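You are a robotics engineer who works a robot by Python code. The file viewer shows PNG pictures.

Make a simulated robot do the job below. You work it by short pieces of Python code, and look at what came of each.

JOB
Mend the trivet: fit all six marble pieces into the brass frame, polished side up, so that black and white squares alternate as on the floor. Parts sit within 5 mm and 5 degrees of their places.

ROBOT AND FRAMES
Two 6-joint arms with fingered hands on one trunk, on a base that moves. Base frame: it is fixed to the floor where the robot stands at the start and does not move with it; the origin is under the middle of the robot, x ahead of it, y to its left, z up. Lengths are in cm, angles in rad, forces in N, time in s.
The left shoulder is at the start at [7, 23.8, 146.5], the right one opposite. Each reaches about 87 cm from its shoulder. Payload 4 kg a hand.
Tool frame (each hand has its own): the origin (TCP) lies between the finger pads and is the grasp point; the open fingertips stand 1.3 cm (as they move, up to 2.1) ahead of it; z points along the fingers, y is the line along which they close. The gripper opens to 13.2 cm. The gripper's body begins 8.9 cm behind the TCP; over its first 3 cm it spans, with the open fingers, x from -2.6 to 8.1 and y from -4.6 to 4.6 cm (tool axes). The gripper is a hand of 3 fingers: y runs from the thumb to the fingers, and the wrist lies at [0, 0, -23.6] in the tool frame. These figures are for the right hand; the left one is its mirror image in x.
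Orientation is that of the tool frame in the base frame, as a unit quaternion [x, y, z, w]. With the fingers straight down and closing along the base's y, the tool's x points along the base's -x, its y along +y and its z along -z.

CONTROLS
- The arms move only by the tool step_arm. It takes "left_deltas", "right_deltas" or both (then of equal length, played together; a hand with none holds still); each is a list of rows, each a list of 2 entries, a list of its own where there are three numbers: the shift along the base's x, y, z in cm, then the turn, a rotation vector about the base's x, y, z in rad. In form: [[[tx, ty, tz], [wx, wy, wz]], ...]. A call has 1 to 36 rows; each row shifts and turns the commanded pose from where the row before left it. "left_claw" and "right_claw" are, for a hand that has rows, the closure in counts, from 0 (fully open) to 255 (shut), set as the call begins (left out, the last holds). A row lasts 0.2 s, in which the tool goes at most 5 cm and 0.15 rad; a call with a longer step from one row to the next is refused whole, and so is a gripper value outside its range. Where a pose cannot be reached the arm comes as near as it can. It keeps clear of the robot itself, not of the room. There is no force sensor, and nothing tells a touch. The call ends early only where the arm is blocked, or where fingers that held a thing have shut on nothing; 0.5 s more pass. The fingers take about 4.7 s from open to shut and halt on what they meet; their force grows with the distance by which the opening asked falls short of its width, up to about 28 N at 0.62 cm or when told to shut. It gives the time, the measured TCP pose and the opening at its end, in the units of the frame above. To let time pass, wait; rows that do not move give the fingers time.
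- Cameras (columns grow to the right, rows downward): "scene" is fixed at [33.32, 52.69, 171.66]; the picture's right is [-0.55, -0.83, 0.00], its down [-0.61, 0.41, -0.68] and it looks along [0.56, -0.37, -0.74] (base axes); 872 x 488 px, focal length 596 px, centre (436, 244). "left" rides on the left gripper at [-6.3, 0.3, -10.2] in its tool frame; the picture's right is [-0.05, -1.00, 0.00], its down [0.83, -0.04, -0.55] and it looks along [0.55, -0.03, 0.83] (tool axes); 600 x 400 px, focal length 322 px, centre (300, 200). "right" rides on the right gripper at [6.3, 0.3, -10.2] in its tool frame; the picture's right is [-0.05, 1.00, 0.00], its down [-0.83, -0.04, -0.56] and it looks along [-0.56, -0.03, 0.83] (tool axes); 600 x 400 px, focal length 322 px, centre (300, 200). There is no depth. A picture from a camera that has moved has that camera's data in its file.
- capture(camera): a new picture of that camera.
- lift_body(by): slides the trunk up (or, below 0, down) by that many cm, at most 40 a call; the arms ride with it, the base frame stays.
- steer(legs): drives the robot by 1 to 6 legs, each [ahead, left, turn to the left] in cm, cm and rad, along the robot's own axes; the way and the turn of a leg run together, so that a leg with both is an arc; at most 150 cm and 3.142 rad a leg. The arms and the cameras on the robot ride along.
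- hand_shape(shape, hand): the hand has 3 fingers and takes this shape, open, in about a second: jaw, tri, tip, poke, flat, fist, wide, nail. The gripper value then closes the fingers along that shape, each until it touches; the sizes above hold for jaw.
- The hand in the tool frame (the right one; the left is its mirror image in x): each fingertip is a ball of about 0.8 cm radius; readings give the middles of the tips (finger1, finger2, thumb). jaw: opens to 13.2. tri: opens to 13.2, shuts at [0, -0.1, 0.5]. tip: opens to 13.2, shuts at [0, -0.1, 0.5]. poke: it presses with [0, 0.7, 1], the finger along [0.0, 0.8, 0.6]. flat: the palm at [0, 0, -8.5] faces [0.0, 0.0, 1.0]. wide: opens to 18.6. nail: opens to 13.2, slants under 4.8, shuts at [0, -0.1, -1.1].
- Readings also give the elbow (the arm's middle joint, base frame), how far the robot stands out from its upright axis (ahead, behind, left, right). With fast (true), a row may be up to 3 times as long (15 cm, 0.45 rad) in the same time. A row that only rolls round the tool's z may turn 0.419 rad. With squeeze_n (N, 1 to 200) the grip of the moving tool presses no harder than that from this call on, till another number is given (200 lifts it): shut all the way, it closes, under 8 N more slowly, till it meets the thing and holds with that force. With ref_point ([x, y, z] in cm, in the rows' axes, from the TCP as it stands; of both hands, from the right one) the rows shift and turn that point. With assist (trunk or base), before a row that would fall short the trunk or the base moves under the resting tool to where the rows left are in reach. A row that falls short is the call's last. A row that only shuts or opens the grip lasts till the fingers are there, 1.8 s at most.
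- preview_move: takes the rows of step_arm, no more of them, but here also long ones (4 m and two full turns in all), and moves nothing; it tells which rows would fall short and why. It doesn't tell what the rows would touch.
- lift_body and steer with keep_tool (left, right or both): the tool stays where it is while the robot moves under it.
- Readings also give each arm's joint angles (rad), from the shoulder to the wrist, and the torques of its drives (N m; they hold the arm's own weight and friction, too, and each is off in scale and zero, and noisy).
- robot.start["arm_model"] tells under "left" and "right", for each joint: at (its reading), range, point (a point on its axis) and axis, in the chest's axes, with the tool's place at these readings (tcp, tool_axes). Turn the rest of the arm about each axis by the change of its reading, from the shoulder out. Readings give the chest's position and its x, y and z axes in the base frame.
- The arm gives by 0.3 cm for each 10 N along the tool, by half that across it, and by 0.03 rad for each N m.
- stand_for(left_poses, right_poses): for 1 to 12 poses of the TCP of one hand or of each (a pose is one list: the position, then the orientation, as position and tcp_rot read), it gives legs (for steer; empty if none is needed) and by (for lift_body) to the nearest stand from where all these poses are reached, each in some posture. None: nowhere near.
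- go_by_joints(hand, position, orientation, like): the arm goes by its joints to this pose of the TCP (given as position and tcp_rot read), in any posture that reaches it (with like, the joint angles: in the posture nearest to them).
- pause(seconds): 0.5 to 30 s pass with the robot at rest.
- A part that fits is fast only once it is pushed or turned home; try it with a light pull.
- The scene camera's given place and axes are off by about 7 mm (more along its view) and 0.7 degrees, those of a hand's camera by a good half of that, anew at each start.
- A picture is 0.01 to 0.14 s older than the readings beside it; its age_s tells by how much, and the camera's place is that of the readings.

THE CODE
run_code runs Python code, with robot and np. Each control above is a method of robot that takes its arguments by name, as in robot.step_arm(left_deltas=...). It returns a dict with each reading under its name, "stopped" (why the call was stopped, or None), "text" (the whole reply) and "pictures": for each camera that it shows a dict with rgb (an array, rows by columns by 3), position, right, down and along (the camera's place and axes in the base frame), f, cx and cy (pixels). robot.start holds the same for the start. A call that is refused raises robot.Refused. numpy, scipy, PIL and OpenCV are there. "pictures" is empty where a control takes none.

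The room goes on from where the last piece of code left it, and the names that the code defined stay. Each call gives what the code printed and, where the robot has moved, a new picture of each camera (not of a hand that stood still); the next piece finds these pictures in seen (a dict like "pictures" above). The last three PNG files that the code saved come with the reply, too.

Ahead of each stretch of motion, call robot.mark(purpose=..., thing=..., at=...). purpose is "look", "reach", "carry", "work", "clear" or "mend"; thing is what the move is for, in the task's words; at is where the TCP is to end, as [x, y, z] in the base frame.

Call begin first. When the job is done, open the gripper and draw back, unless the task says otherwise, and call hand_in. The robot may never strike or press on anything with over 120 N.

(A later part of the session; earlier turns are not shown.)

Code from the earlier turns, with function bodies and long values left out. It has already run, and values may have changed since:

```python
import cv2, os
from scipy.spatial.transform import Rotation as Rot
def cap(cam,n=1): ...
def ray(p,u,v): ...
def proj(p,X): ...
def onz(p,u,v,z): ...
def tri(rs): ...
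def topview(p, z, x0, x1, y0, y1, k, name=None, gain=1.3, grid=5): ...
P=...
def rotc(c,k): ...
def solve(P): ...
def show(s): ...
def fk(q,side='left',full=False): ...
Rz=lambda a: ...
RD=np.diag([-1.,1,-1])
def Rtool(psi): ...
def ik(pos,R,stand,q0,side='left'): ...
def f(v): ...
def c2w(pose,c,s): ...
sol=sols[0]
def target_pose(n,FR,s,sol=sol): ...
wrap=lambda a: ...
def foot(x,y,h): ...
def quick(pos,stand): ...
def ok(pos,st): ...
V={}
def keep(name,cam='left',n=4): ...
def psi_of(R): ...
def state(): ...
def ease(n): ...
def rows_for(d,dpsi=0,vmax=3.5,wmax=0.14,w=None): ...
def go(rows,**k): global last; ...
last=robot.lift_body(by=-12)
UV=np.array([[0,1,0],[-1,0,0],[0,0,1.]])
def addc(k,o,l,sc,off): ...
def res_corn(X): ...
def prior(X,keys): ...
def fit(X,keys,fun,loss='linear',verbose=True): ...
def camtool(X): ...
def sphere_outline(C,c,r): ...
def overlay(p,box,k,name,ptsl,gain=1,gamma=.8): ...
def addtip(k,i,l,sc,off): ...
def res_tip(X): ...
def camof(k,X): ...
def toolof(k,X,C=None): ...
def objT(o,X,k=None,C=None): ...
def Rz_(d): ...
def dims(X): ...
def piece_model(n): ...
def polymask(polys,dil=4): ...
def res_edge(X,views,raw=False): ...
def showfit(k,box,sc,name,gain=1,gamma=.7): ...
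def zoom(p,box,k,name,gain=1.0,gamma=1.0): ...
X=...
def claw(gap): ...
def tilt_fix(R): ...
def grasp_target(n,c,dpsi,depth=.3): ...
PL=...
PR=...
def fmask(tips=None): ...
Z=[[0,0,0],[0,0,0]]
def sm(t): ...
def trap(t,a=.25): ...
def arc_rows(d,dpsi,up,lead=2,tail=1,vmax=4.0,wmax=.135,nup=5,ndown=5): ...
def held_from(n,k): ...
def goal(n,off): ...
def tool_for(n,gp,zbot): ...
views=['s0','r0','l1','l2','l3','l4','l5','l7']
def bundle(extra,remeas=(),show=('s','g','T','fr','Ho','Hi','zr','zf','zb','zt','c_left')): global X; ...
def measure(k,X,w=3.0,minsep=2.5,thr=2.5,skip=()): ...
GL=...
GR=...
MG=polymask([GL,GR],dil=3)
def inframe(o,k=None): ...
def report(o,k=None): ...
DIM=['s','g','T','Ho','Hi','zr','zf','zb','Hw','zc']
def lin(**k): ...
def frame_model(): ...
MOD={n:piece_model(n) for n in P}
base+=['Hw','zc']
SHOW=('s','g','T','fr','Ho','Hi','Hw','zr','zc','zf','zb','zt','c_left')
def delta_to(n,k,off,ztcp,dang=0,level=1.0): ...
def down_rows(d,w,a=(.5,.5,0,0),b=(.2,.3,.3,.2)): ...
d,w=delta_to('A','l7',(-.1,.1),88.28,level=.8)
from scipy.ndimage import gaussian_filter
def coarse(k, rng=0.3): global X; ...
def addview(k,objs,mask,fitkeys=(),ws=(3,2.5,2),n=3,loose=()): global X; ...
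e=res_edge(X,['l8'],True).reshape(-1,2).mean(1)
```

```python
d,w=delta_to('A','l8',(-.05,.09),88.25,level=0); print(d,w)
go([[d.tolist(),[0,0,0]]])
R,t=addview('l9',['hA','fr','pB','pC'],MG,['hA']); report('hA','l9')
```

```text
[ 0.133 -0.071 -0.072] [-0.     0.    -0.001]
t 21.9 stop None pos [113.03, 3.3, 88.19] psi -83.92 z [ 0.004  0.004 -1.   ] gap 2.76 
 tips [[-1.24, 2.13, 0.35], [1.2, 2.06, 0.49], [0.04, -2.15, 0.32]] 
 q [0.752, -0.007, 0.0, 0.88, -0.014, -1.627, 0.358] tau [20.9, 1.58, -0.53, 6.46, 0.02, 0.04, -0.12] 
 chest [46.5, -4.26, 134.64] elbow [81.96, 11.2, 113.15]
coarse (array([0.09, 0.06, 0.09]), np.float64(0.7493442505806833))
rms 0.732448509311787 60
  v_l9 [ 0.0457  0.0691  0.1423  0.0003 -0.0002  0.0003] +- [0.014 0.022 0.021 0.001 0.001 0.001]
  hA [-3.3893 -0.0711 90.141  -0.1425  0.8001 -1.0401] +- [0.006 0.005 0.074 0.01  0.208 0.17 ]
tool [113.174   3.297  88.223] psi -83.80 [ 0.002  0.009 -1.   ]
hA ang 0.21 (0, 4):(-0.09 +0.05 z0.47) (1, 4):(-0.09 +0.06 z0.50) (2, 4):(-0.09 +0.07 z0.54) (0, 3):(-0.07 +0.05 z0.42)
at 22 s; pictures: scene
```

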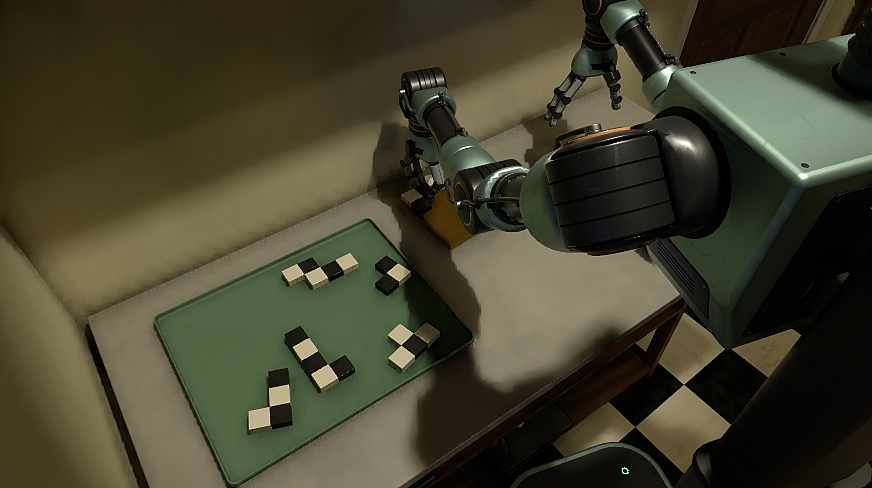

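```python
robot.mark(purpose='clear',thing='marble piece (L with a white corner)',at=[113.1,3.3,91])
go([Z],left_claw=claw(4.7))
X['fA']=goal('A',(-.08,.05))
M47=polymask([np.array(GL)+[-28,0],np.array(GR)+[30,1],np.array(GL)+[-24,0],np.array(GR)+[27,1],np.array(GL)+[-33,2]],dil=4)
R,t=addview('l10',['fA','fr','pB','pC'],M47,['fA'],ws=(7,4,2.5,2),loose=['fA']); report('fA')
showfit('l10',(150,0,600,400),3,'a.png')
```

```text
t 23.1 stop None pos [113.07, 3.27, 88.16] psi -83.92 z [ 0.003  0.003 -1.   ] gap 4.73 
 tips [[-1.14, 3.13, 0.53], [1.22, 3.16, 0.46], [0.06, -3.27, 0.36]] 
 q [0.754, -0.007, 0.0, 0.874, -0.014, -1.623, 0.36] tau [19.98, 0.6, -0.43, 6.62, 0.04, -0.07, -0.13] 
 chest [46.51, -4.26, 134.64] elbow [81.83, 11.02, 113.21]
coarse (array([ 0.12, -0.21,  0.12]), np.float64(0.6411512896783115))
rms 1.1673832254540015 60
  v_l10 [ 0.047   0.0919  0.1441 -0.0008 -0.0003  0.0002] +- [0.013 0.021 0.019 0.001 0.001 0.001]
  fA [112.6639   6.8464   6.1252] +- [0.009 0.014 0.088]
tool [113.22   3.29  88.18] psi -83.79 [ 0.002  0.008 -1.   ]
fA ang -0.00 (0, 4):(-0.29 -0.03 z0.00) (1, 4):(-0.29 -0.03 z0.00) (2, 4):(-0.29 -0.03 z0.00) (0, 3):(-0.29 -0.03 z0.00)
at 23 s; pictures: scene, left, a.png
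```

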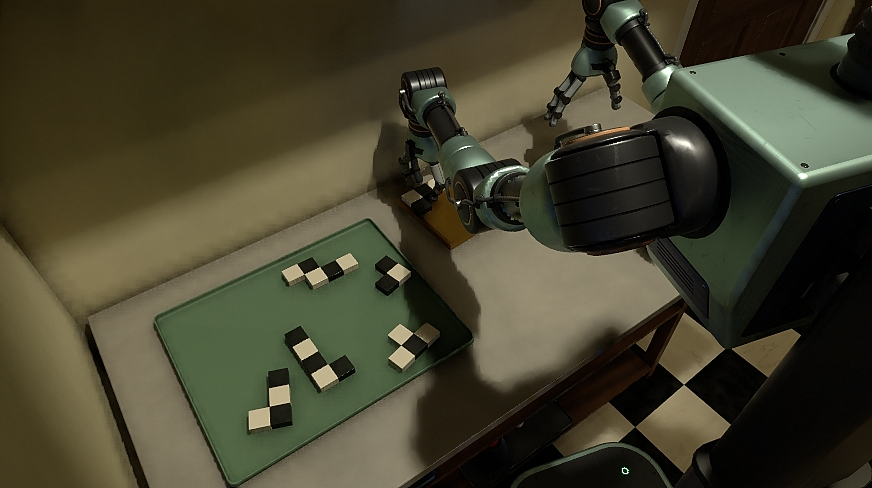

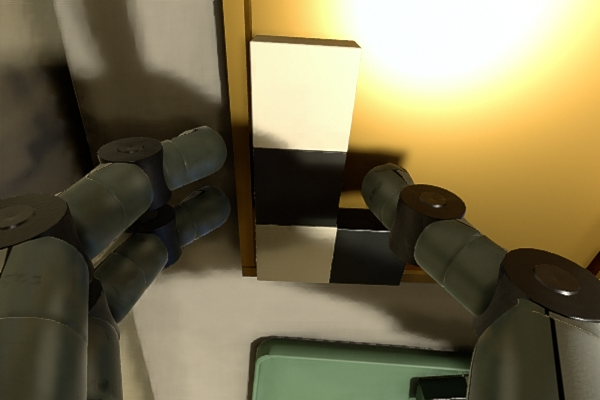

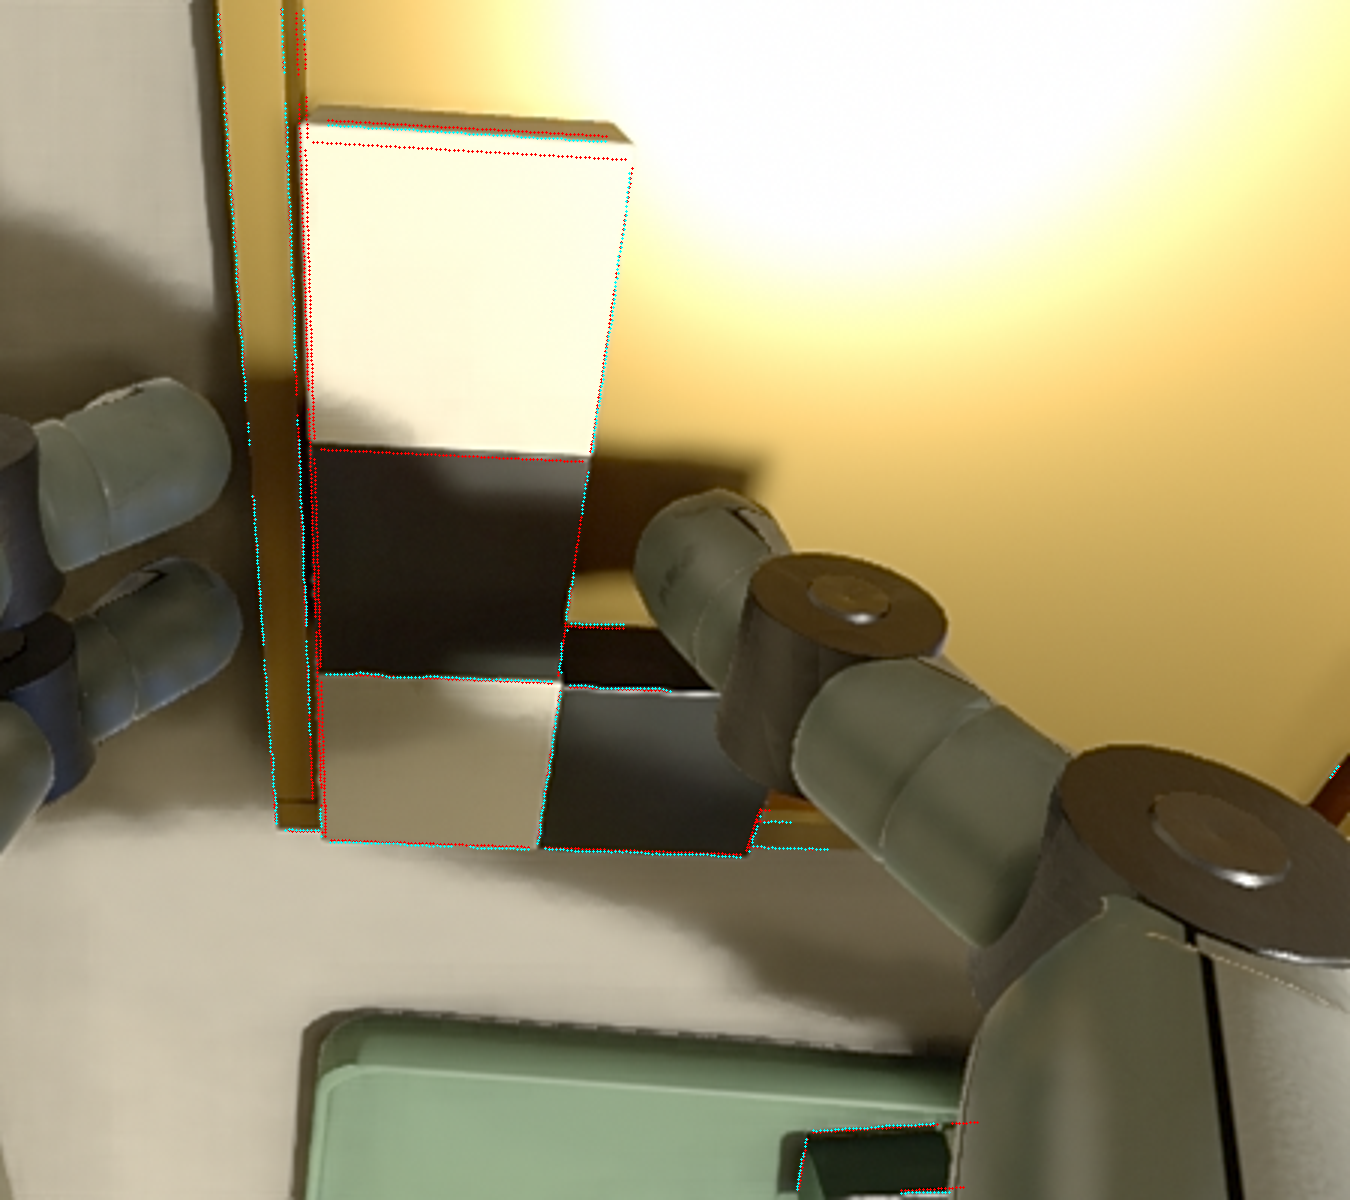

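```python
X['wA']=np.r_[goal('A',(-.08,0)),X['zf'][0]+X['T'][0]+.3,0,0]
R,t=addview('l10',['wA','fr','pB','pC'],M47,['wA'],ws=(7,4,2.5,2),loose=['wA']); report('wA')
showfit('l10',(150,0,600,400),3,'a.png')
zoom(V['l2'],(290,190,450,335),8,'b.png',1.3,.6); zoom(V['l1'],(160,225,270,305),10,'c.png',1.3,.6);
```

```text
coarse (array([0.09, 0.06, 0.09]), np.float64(0.7017171052717767))
rms 0.7337706172841169 68
  v_l10 [ 0.0484  0.0668  0.1431  0.0004 -0.0004  0.0003] +- [0.015 0.025 0.024 0.001 0.001 0.001]
  wA [112.7303   6.6272   6.0027  87.8526   0.2182  -0.0524] +- [0.007 0.022 0.07  0.022 0.158 0.203]
tool [113.222   3.276  88.185] psi -83.78 [ 0.002  0.009 -1.   ]
wA ang -0.12 (0, 4):(-0.07 +0.02 z0.22) (1, 4):(-0.07 +0.01 z0.20) (2, 4):(-0.07 +0.00 z0.19) (0, 3):(-0.08 +0.02 z0.21)
at 23 s; pictures: a.png, b.png, c.png
```

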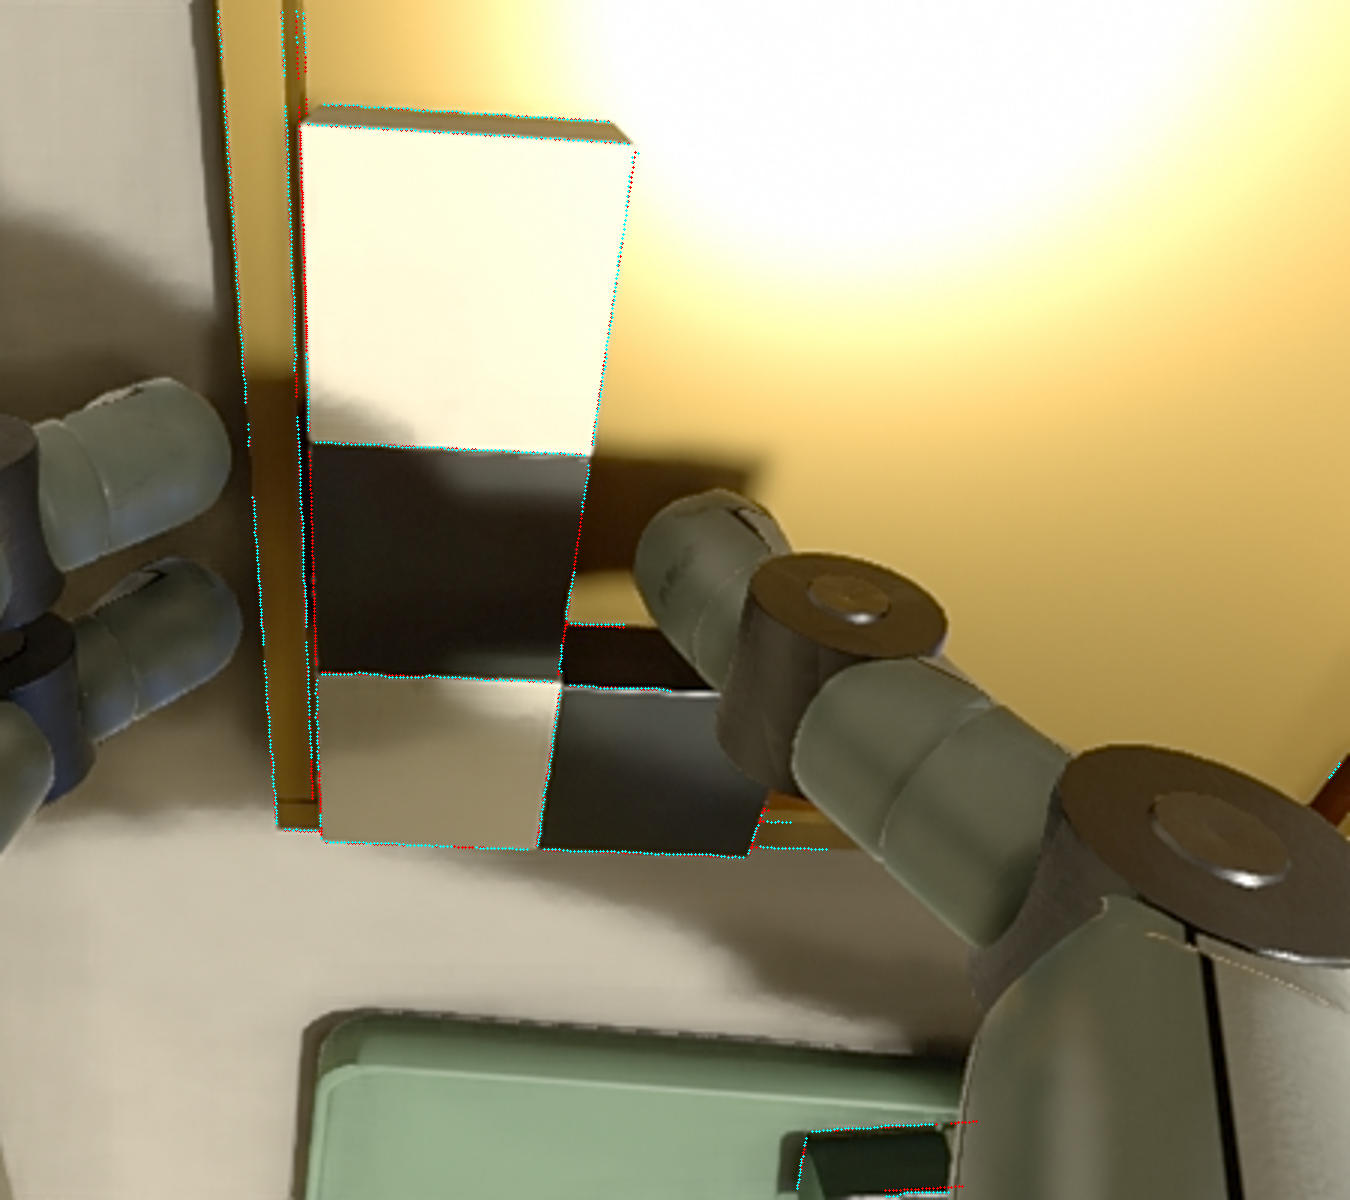

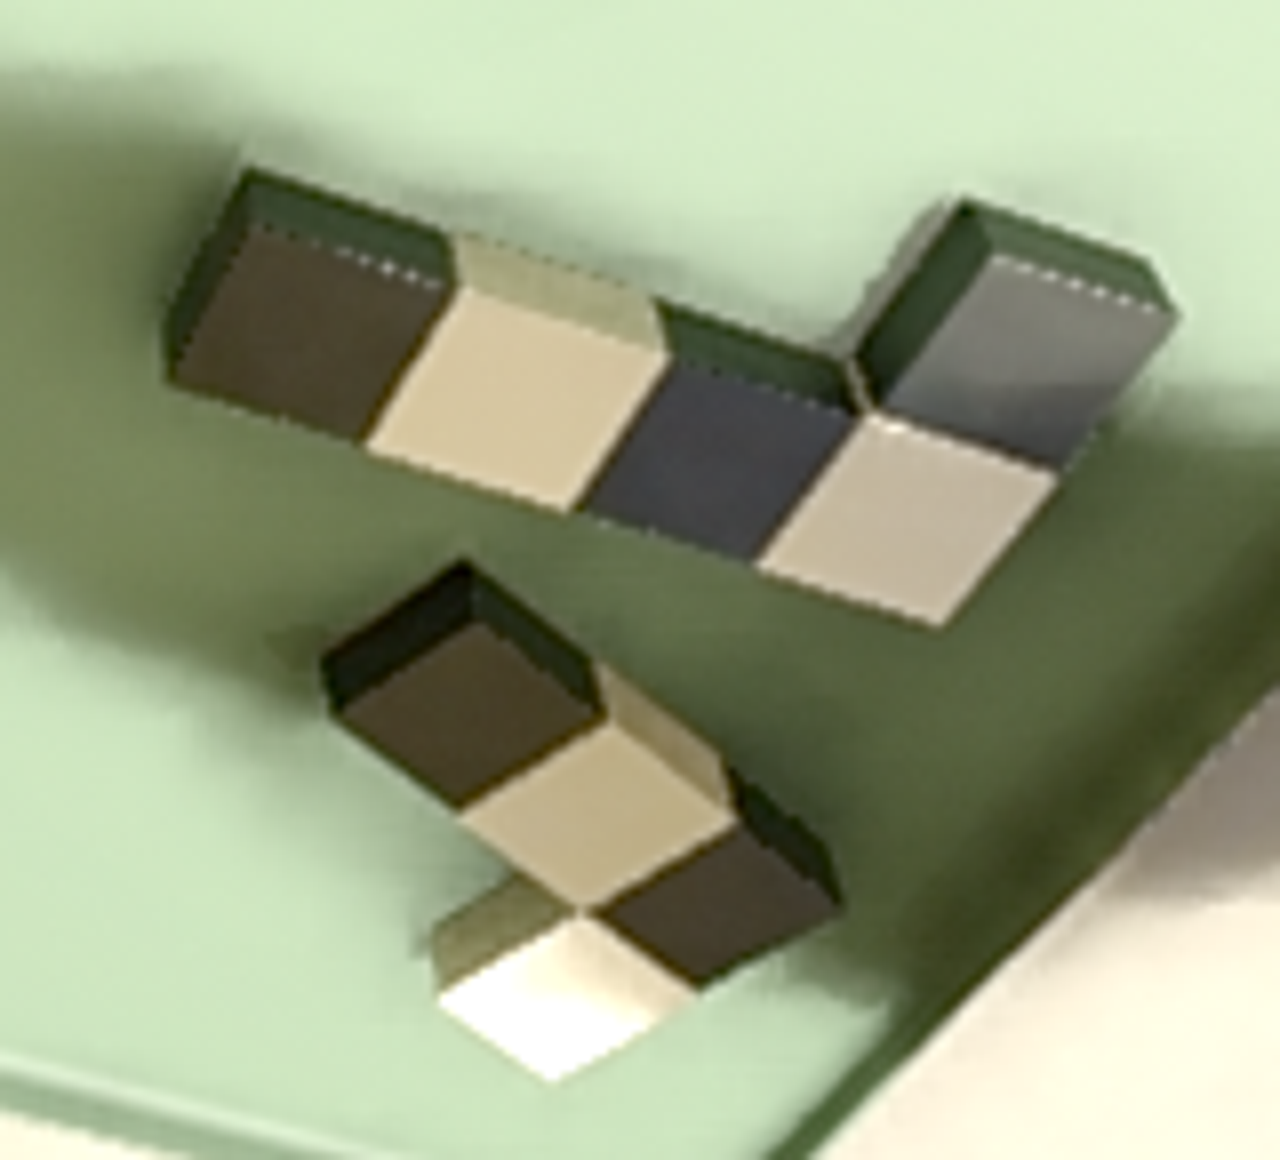

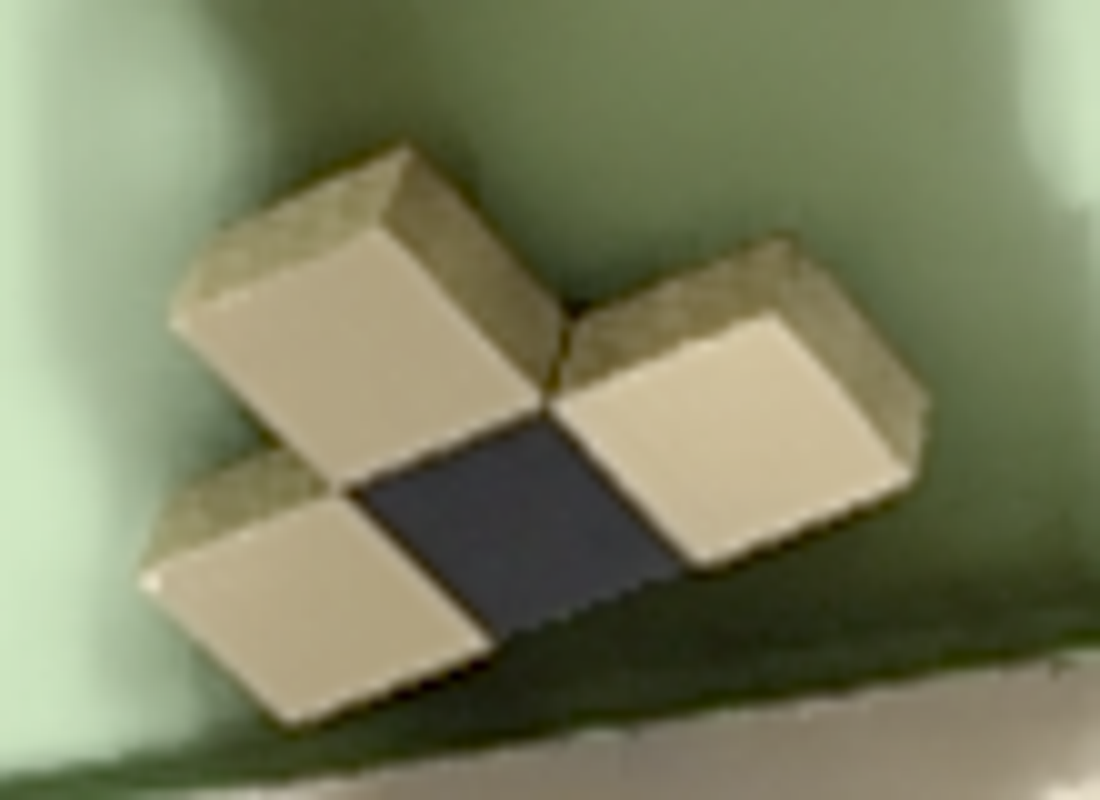

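```python
X['ztf']=np.array([87.85])
_objT=objT
def objT(o,X,k=None,C=None):
    if o[0]=='f' and o[:2]!='fr': q=X[o]; return Rz_(q[2])@UV,np.array([q[0],q[1],X['ztf'][0]])
    return _objT(o,X,k,C)
def report(o,k=None):
    n=o[1]; R,t=inframe(o,k); kk,a,b=sol[n][:3]; s=X['s'][0]; out=[]
    for c in P[n]:
        w=R@[c[0]*s,c[1]*s,-X['T'][0]]+t; cell=np.array(rotc(c,kk))+[a,b]
        out.append('%s:(%+.2f %+.2f z%.2f)'%(tuple(cell.tolist()),*(w[:2]-(cell-2)*s),w[2]+X['T'][0]-X['ztf'][0]))
    print(o,'ang %.2f'%wrap(np.degrees(np.arctan2(R[1,0],R[0,0]))-90*kk),' '.join(out))
X['fA']=X['wA'][:3].copy(); X['fA0']=X['fA'].copy(); V['l10']['objs']=['fA0','fr','pB','pC']
X['hA7']=np.array([-3.3914,-0.0223,90.1053,-0.1285,-0.2261,-0.8332]); V['l7']['objs'][0]='hA7'
views.append('l10'); base.append('ztf'); EXTRA=['hA7','fA0']; SHOW=SHOW+('ztf',)
bundle(EXTRA,['l7','l10'],SHOW); X['fA']=X['fA0'].copy(); report('fA')
topview(camof('l2',X),86.3,92,118,14,60,25,'a.png',gain=1,grid=2);
topview(camof('l1',X),86.3,74,110,10,36,25,'b.png',gain=1.2,grid=2);
```

```text
s [3.2094]; g [0.0561]; T [1.3897]; fr [107.008   -0.5304   6.0976]; Ho [8.7977]; Hi [8.2105]; Hw [8.0848]; zr [86.9263]; zc [86.8041]; zf [86.2294]; zb [85.3304]; zt [87.0169]; c_left [ 0.1715 -0.1386  0.8797  0.0022  0.0022  0.0037]; ztf [87.8111]; hA7 [-3.4043 -0.026  90.0691 -0.1427 -0.2035 -0.8677]; fA0 [112.7109   6.5997   5.9372]; 
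{'s0': 0.48, 'r0': 0.11, 'l1': 0.2, 'l2': 0.31, 'l3': 0.18, 'l4': 0.13, 'l5': 0.25, 'l7': 0.31, 'l10': 0.17}
v [ 0.032  0.032  0.119  0.    -0.    -0.   ]
fA ang -0.16 (0, 4):(-0.07 +0.01 z0.00) (1, 4):(-0.07 +0.00 z0.00) (2, 4):(-0.07 -0.01 z0.00) (0, 3):(-0.07 +0.01 z0.00)
at 23 s; pictures: a.png, b.png
```

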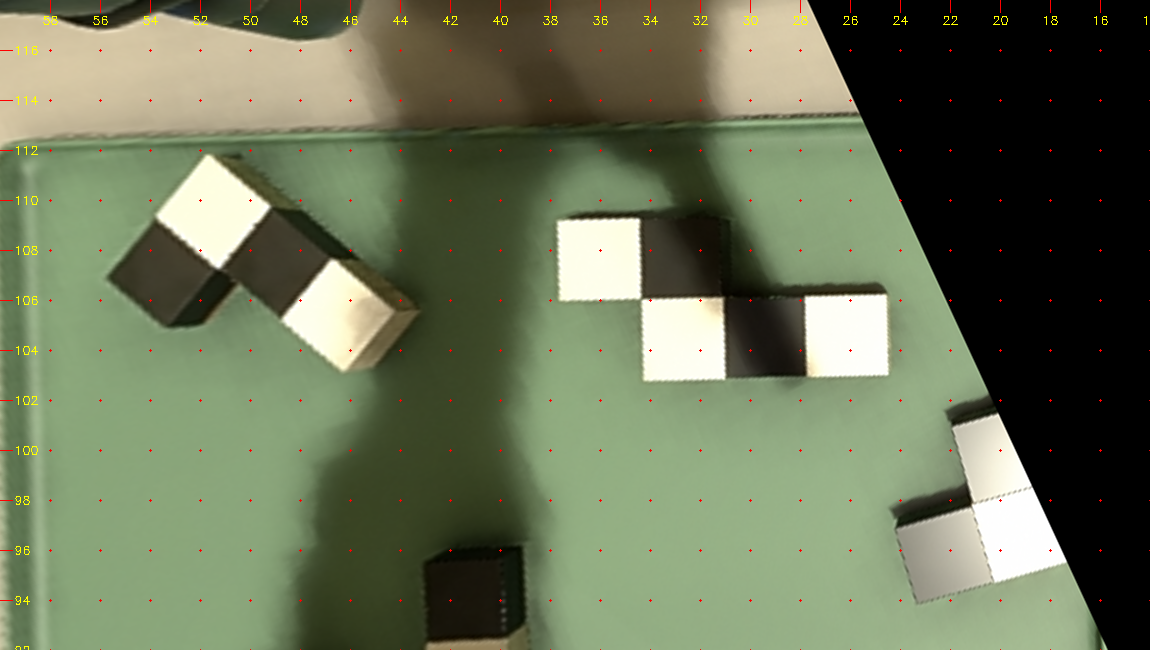

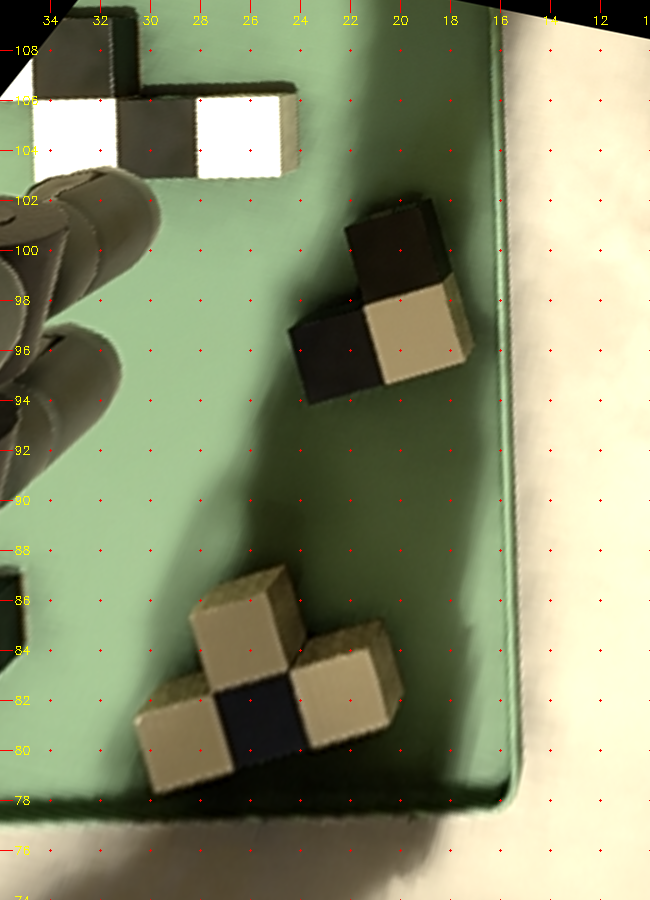

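```python
def grasp_target(n,c,dpsi,dz=.2):
    return np.r_[c2w(X['p'+n],c,X['s'][0]),X['zt'][0]+dz],X['p'+n][2]+dpsi
def add_tilt(rows,w,i0=3,i1=-3):
    sub=rows[i0:i1]
    for r in sub: r[1]=(np.array(r[1])+np.array(w)/len(sub)).tolist()
    return rows
def arc_to(k,tg,Rg,dpsi,up,**kw):
    R,t=toolof(k,X); rows=arc_rows(tg-t,dpsi,up,**kw)
    # spread the small residual turn so that the end orientation is Rg
    wres=Rot.from_matrix(Rg@(Rz_(dpsi)@R).T).as_rotvec(); n=len(rows); idx=range(3,n-2)
    for i in idx:
        rest=sum(r[1][2] for r in rows[i+1:]); rows[i][1]=(np.array(rows[i][1])+Rz(-rest)@wres/len(idx)).tolist()
    return rows
def checked(rows):
    pv=robot.preview_move(left_deltas=rows)['text']; print(len(rows),pv); assert pv.startswith('every'); return rows
tg,ps=grasp_target('B',(.96,.5),-90); R,t=toolof('l10',X); print(tg,ps)
rows=checked(arc_to('l10',tg,Rtool(ps),wrap(ps-psi_of(R)),3.3,lead=2,tail=3,nup=4,ndown=5))
robot.mark(purpose='reach',thing='marble piece (zigzag)',at=tg.tolist())
go(rows,left_claw=claw(7.8))
def gmask(tips=None,dil=4):
    tips=np.array(last['left_fingertips'] if tips is None else tips)
    a=(2.1-tips[:2,1].mean()); b=(-2.1-tips[2,1])
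    return polymask([np.array(GL)+[a*f,dy] for f,dy in((23,0),(28,0),(34,3))]+[np.array(GR)+[b*f,dy] for f,dy in((25,0),(28,2),(31,6))]+[[(0,200),(40,200),(100,400),(0,400)],[(600,260),(540,260),(490,400),(600,400)]],dil=dil)
R,t=addview('l11',['pB','pD','pF','pC'],gmask()); print(tg-t)
```

```text
[106.07   32.571  87.217] -88.70089577690331
16 every row is in reach
left fingertips at the last pose, as now bent (base frame): [[109.1, 31.5, 86.7], [109.2, 33.9, 86.7], [102.7, 32.6, 86.8]]
t 27.2 stop None pos [106.15, 32.71, 87.23] psi -89.03 z [ 0.003  0.006 -1.   ] gap 7.68 
 tips [[-1.18, 4.71, 0.48], [1.24, 4.68, 0.47], [0.02, -4.78, 0.39]] 
 q [0.321, 0.641, 0.0, 1.272, 0.599, -1.641, 0.087] tau [12.91, 8.5, -0.43, 5.79, -0.01, -0.11, -0.1] 
 chest [46.52, -4.0, 134.39] elbow [73.98, 33.02, 111.03]
coarse (array([-0.03,  0.06, -0.09]), np.float64(0.7584659749026175))
rms 0.8279505539822513 42
  v_l11 [-0.052   0.1106 -0.0705 -0.0008 -0.0003 -0.0016] +- [0.011 0.01  0.011 0.001 0.001 0.001]
tool [106.123  32.733  87.102] psi -89.01 [ 0.002  0.004 -1.   ]
[-0.054 -0.162  0.115]
at 27 s; pictures: scene, left
```

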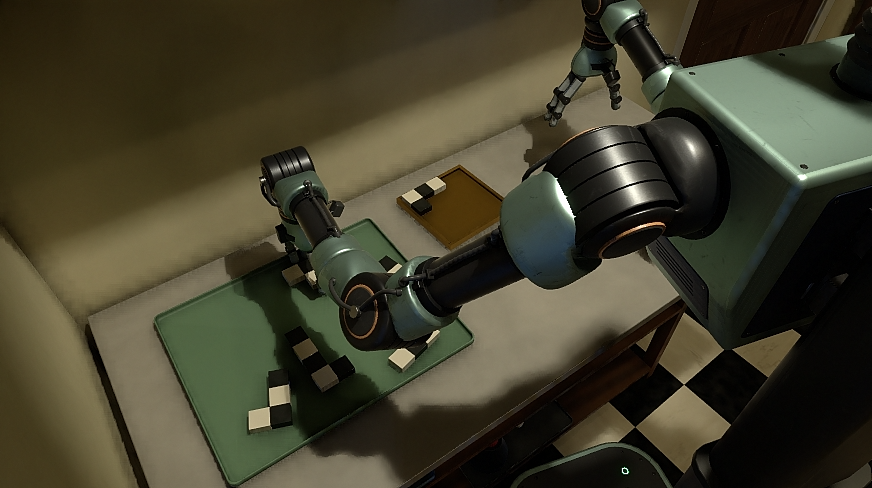

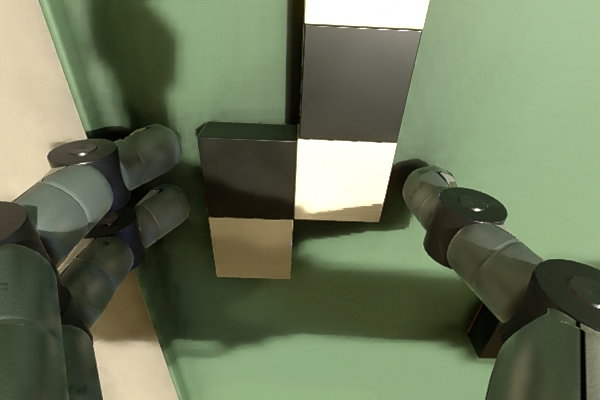

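```python
d=tg-t
X['hB']=held_from('B','l11'); dl=(R@RD).T@d; X['hB'][[0,1,3]]-=dl
go([[d.tolist(),[0,0,0]]]+[Z]*4,left_claw=255,squeeze_n=22)
def heldview(k,n,mask,ws=(8,4,2.5,2)):
    global X
    p=keep(k,n=2); p['objs']=['h'+n]; p['mask']=mask; X['v_'+k]=np.zeros(6); R,t=toolof(k,X); X['v_'+k][:3]=(p['tp']-t)/2
    for w in ws:
        measure(k,X,w=w); X=fit(X,['h'+n],lambda Y:res_edge(Y,[k]),loss='c',verbose=w==ws[-1])
    return toolof(k,X)
R,t=heldview('l12','B',gmask()); print(t)
```

```text
t 28.7 stop None pos [106.02, 32.51, 87.31] psi -88.95 z [ 0.003  0.006 -1.   ] gap 5.67 
 tips [[-1.23, 3.74, 0.48], [1.26, 3.73, 0.51], [-0.03, -3.72, 0.45]] 
 q [0.316, 0.642, 0.0, 1.285, 0.602, -1.646, 0.094] tau [12.2, 9.23, -0.43, 5.92, 0.12, 0.09, -0.11] 
 chest [46.54, -4.01, 134.39] elbow [74.07, 33.37, 111.01]
rms 0.6764449536161216 28
  hB [-3.0303 -1.6524 90.6485 -0.2276  0.0856 -0.4476] +- [0.006 0.005 0.065 0.013 0.225 0.156]
[105.968  32.487  87.344]
at 29 s; pictures: scene, left
```

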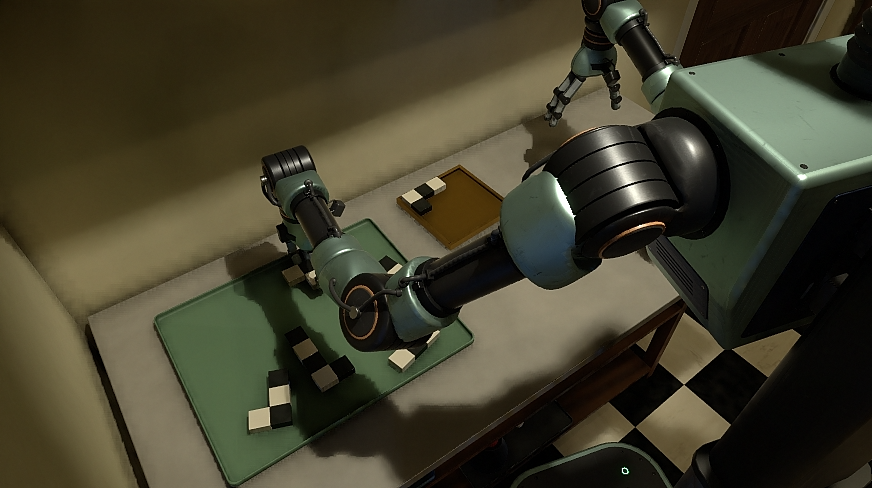

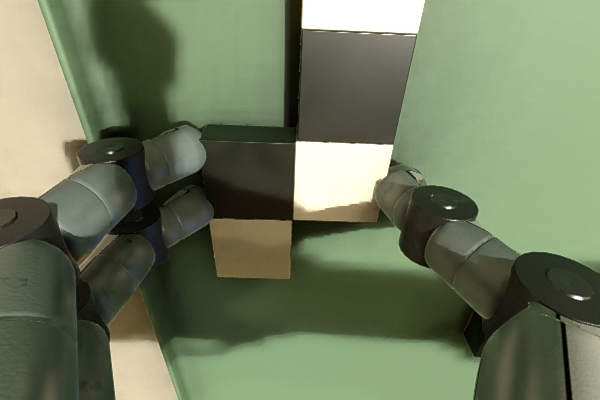

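```python
def tool_for(n,gp,ztop):
    h=X['h'+n]; ps=gp[2]-h[2]; o=Rz_(ps)@[h[0],h[1],h[3]]
    return np.array([gp[0],gp[1],ztop])-o,ps
tg,ps=tool_for('B',goal('B',(.3,-.15)),X['ztf'][0]+2.1); print(tg,ps)
rows=checked(arc_to('l12',tg,Rtool(ps),wrap(ps-psi_of(R)),4.0))
robot.mark(purpose='carry',thing='marble piece (zigzag)',at=[tg[0],tg[1],88.2])
go(rows)
MB=polymask([PL+[-2,0],PR+[1,0]],dil=4)
R,t=addview('l13',['hB','fr','fA'],MB,['hB'],ws=(6,3,2.5,2)); report('hB','l13')
showfit('l13',(0,0,600,400),2.5,'a.png')
```

```text
[106.54    3.946  90.139] 185.44903102927833
18 every row is in reach
left fingertips at the last pose, as now bent (base frame): [[105.7, 0.1, 89.6], [108.1, 0.4, 89.6], [106.2, 7.6, 89.7]]
t 32.7 stop None pos [106.55, 3.87, 90.19] psi -174.61 z [ 0.    -0.002 -1.   ] gap 5.68 
 tips [[-1.23, 3.74, 0.48], [1.26, 3.73, 0.51], [-0.03, -3.72, 0.45]] 
 q [0.506, -0.028, 0.0, 1.354, -0.024, -1.855, -1.223] tau [17.13, 0.86, -0.39, 7.26, 0.1, -0.04, -0.09] 
 chest [46.51, -4.26, 134.53] elbow [76.18, 11.82, 108.17]
coarse (array([ 0.03, -0.12,  0.09]), np.float64(0.7131652696584676))
rms 0.618105501631513 94
  v_l13 [ 0.0147 -0.1035  0.0873 -0.001  -0.001   0.0001] +- [0.02  0.019 0.013 0.001 0.001 0.001]
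  hB [-3.028  -1.6415 90.6889 -0.1898 -0.2463  0.2721] +- [0.005 0.005 0.063 0.012 0.206 0.146]
tool [106.554   3.772  90.275] psi -174.62 [ 0.002 -0.002 -1.   ]
hB ang -0.03 (1, 3):(+0.49 -0.15 z2.27) (1, 2):(+0.49 -0.15 z2.25) (0, 2):(+0.49 -0.15 z2.25) (0, 1):(+0.48 -0.15 z2.24) (0, 0):(+0.48 -0.15 z2.22)
at 33 s; pictures: scene, left, a.png
```

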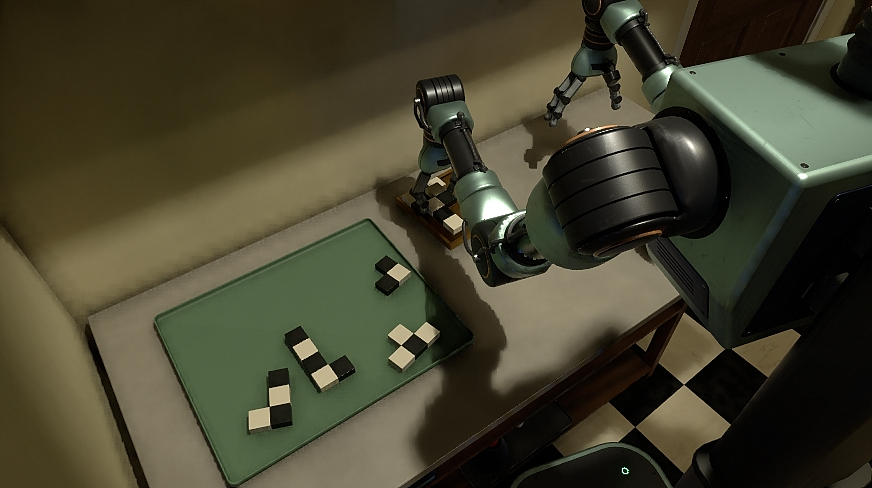

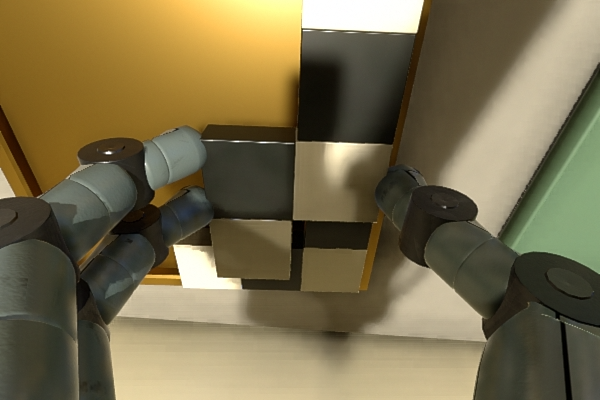

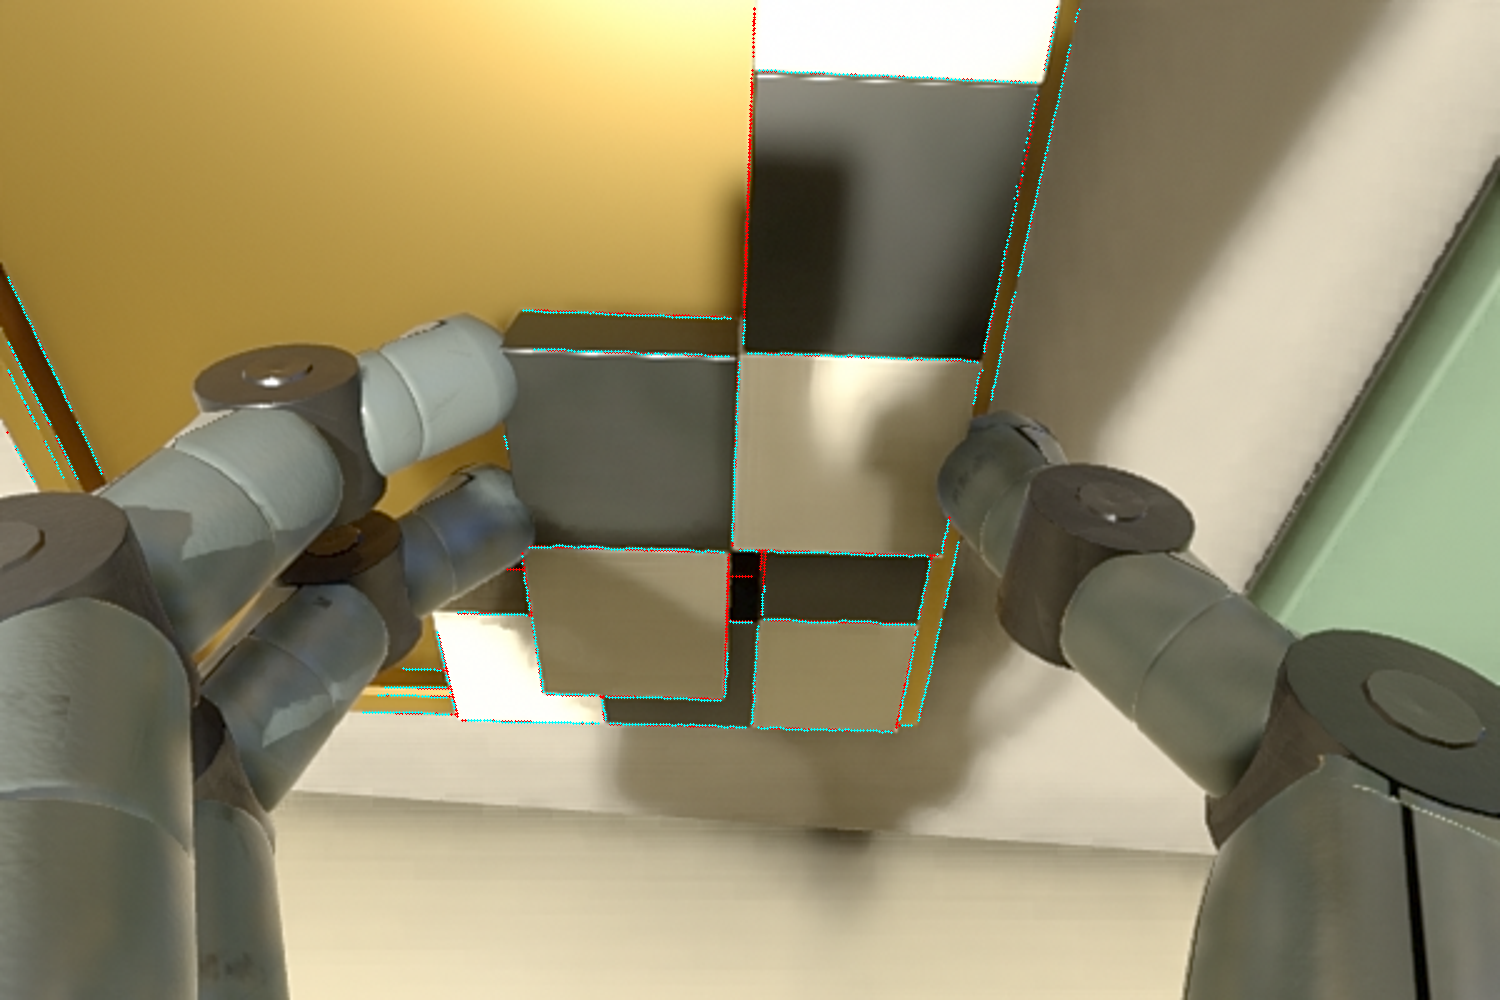

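```python
def cur_off(o,k=None):
    n=o[1]; R,t=inframe(o,k); kk,a,b=sol[n][:3]; s=X['s'][0]; c=np.mean(list(P[n]),0)
    w=R@[c[0]*s,c[1]*s,-X['T'][0]]+t; cell=np.array(rotc(c,kk))+[a,b]
    return np.r_[w[:2]-(cell-2)*s,w[2]+X['T'][0]-X['ztf'][0]],wrap(np.degrees(np.arctan2(R[1,0],R[0,0]))-90*kk)
def way_rows(n,k,way,turn=0,nturn=2):
    o,ang=cur_off('h'+n,k); Rf,_=objT('fr',X); pts=np.vstack([o,way])
    return [[(Rf@d).tolist(),[0,0,float(np.radians(turn)/nturn if i<nturn else 0)]] for i,d in enumerate(np.diff(pts,axis=0))]
go(way_rows('B','l13',[(.42,-.14,1.7),(.34,-.1,1.1),(.26,.08,.85),(.18,.08,.45),(.06,.08,.25),(-.08,.08,.22)]))
R,t=addview('l14',['hB','fr','fA'],MB,['hB','fA'],ws=(4,3,2.5,2)); report('hB','l14'); report('fA')
showfit('l14',(0,0,600,400),2.5,'a.png')
```

```text
t 34.9 stop None pos [106.55, 4.42, 88.07] psi -174.61 z [ 0.002 -0.002 -1.   ] gap 5.68 
 tips [[-1.23, 3.74, 0.48], [1.26, 3.73, 0.51], [-0.03, -3.72, 0.45]] 
 q [0.494, -0.012, 0.0, 1.307, -0.01, -1.794, -1.225] tau [17.08, 1.14, -0.41, 7.32, 0.06, -0.12, -0.12] 
 chest [46.52, -4.27, 134.52] elbow [75.8, 12.43, 107.74]
coarse (array([ 0.09, -0.03,  0.09]), np.float64(0.6957932266042214))
rms 0.5082774848329383 70
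  v_l14 [ 0.1134 -0.0079  0.0468 -0.001  -0.0008  0.0006] +- [0.023 0.018 0.02  0.001 0.001 0.001]
  hB [-3.0276 -1.6376 90.6577 -0.1819 -0.3018  0.3514] +- [0.005 0.005 0.067 0.012 0.206 0.143]
  fA [112.7029   6.6142   5.9643] +- [0.018 0.009 0.124]
tool [106.713   4.391  88.127] psi -174.57 [ 0.004 -0.002 -1.   ]
hB ang -0.01 (1, 3):(-0.11 +0.08 z0.13) (1, 2):(-0.11 +0.08 z0.10) (0, 2):(-0.11 +0.08 z0.11) (0, 1):(-0.11 +0.08 z0.08) (0, 0):(-0.11 +0.08 z0.05)
fA ang -0.13 (0, 4):(-0.08 +0.00 z0.00) (1, 4):(-0.08 -0.00 z0.00) (2, 4):(-0.08 -0.01 z0.00) (0, 3):(-0.09 +0.00 z0.00)
at 35 s; pictures: scene, left, a.png
```

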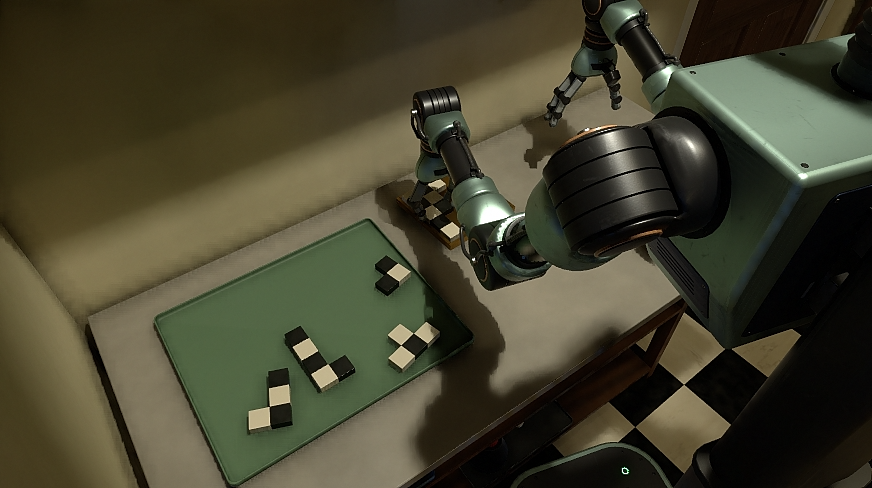

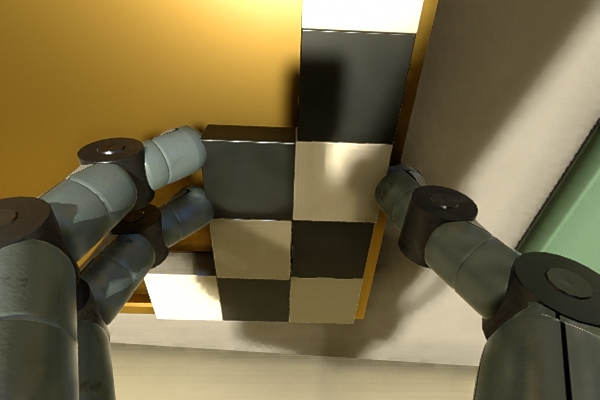

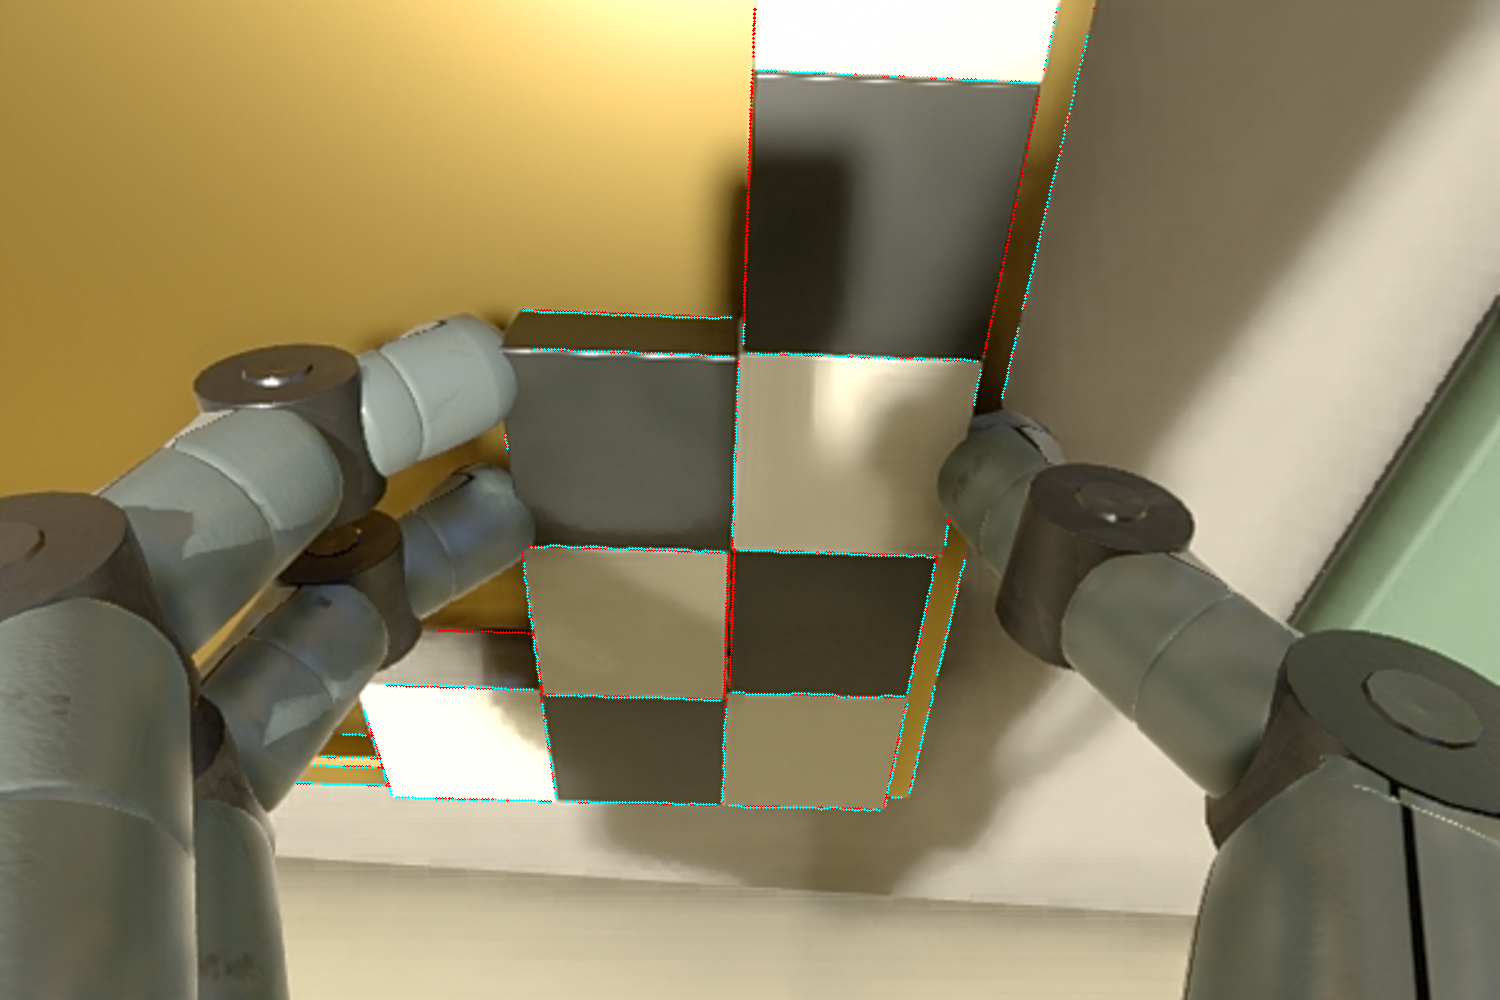

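```python
robot.mark(purpose='clear',thing='marble piece (zigzag)',at=[106.6,4.4,94.6])
go([Z],left_claw=claw(7.3))
last=robot.lift_body(by=6.5); state()
X['fB']=goal('B',(-.11,.08))
R,t=addview('l15',['fB','fr','fA','pC'],gmask(),['fB','fA'],ws=(4,3,2.5,2)); report('fB'); report('fA')
showfit('l15',(0,0,600,400),2.5,'a.png')
```

```text
t 36.1 stop None pos [106.53, 4.39, 88.05] psi -174.61 z [ 0.    -0.002 -1.   ] gap 7.32 
 tips [[-1.2, 4.44, 0.51], [1.19, 4.5, 0.55], [0.0, -4.48, 0.33]] 
 q [0.494, -0.012, 0.0, 1.306, -0.01, -1.794, -1.225] tau [16.52, 0.97, -0.48, 6.47, 0.05, -0.05, -0.12] 
 chest [46.49, -4.27, 134.53] elbow [75.8, 12.43, 107.74]
t 37.5 stop None pos [106.81, 4.39, 94.53] psi -174.61 z [ 0.    -0.002 -1.   ] gap 7.32 
 tips [[-1.2, 4.44, 0.51], [1.19, 4.5, 0.55], [0.0, -4.48, 0.33]] 
 q [0.496, -0.012, 0.0, 1.3, -0.01, -1.792, -1.225] tau [16.99, 0.43, -0.38, 6.79, 0.05, -0.15, -0.11] 
 chest [46.42, -4.12, 141.08] elbow [75.83, 12.2, 114.26]
coarse (array([-0.06, -0.06,  0.06]), np.float64(0.7737013196362313))
rms 0.47749438538933514 76
  v_l15 [ 0.0549 -0.0038  0.0347 -0.0033 -0.0002  0.0005] +- [0.073 0.021 0.01  0.001 0.001 0.001]
  fB [109.6385   6.328  276.1565] +- [0.074 0.012 0.099]
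  fA [112.7839   6.6267   6.0834] +- [0.077 0.012 0.142]
tool [106.768   4.397  94.578] psi -174.53 [ 0.001 -0.005 -1.   ]
fB ang 0.06 (1, 3):(-0.12 +0.14 z0.00) (1, 2):(-0.12 +0.14 z0.00) (0, 2):(-0.12 +0.13 z0.00) (0, 1):(-0.11 +0.13 z0.00) (0, 0):(-0.11 +0.13 z0.00)
fA ang -0.01 (0, 4):(-0.08 +0.08 z0.00) (1, 4):(-0.08 +0.08 z0.00) (2, 4):(-0.08 +0.08 z0.00) (0, 3):(-0.09 +0.08 z0.00)
at 37 s; pictures: scene, right, left, a.png
```

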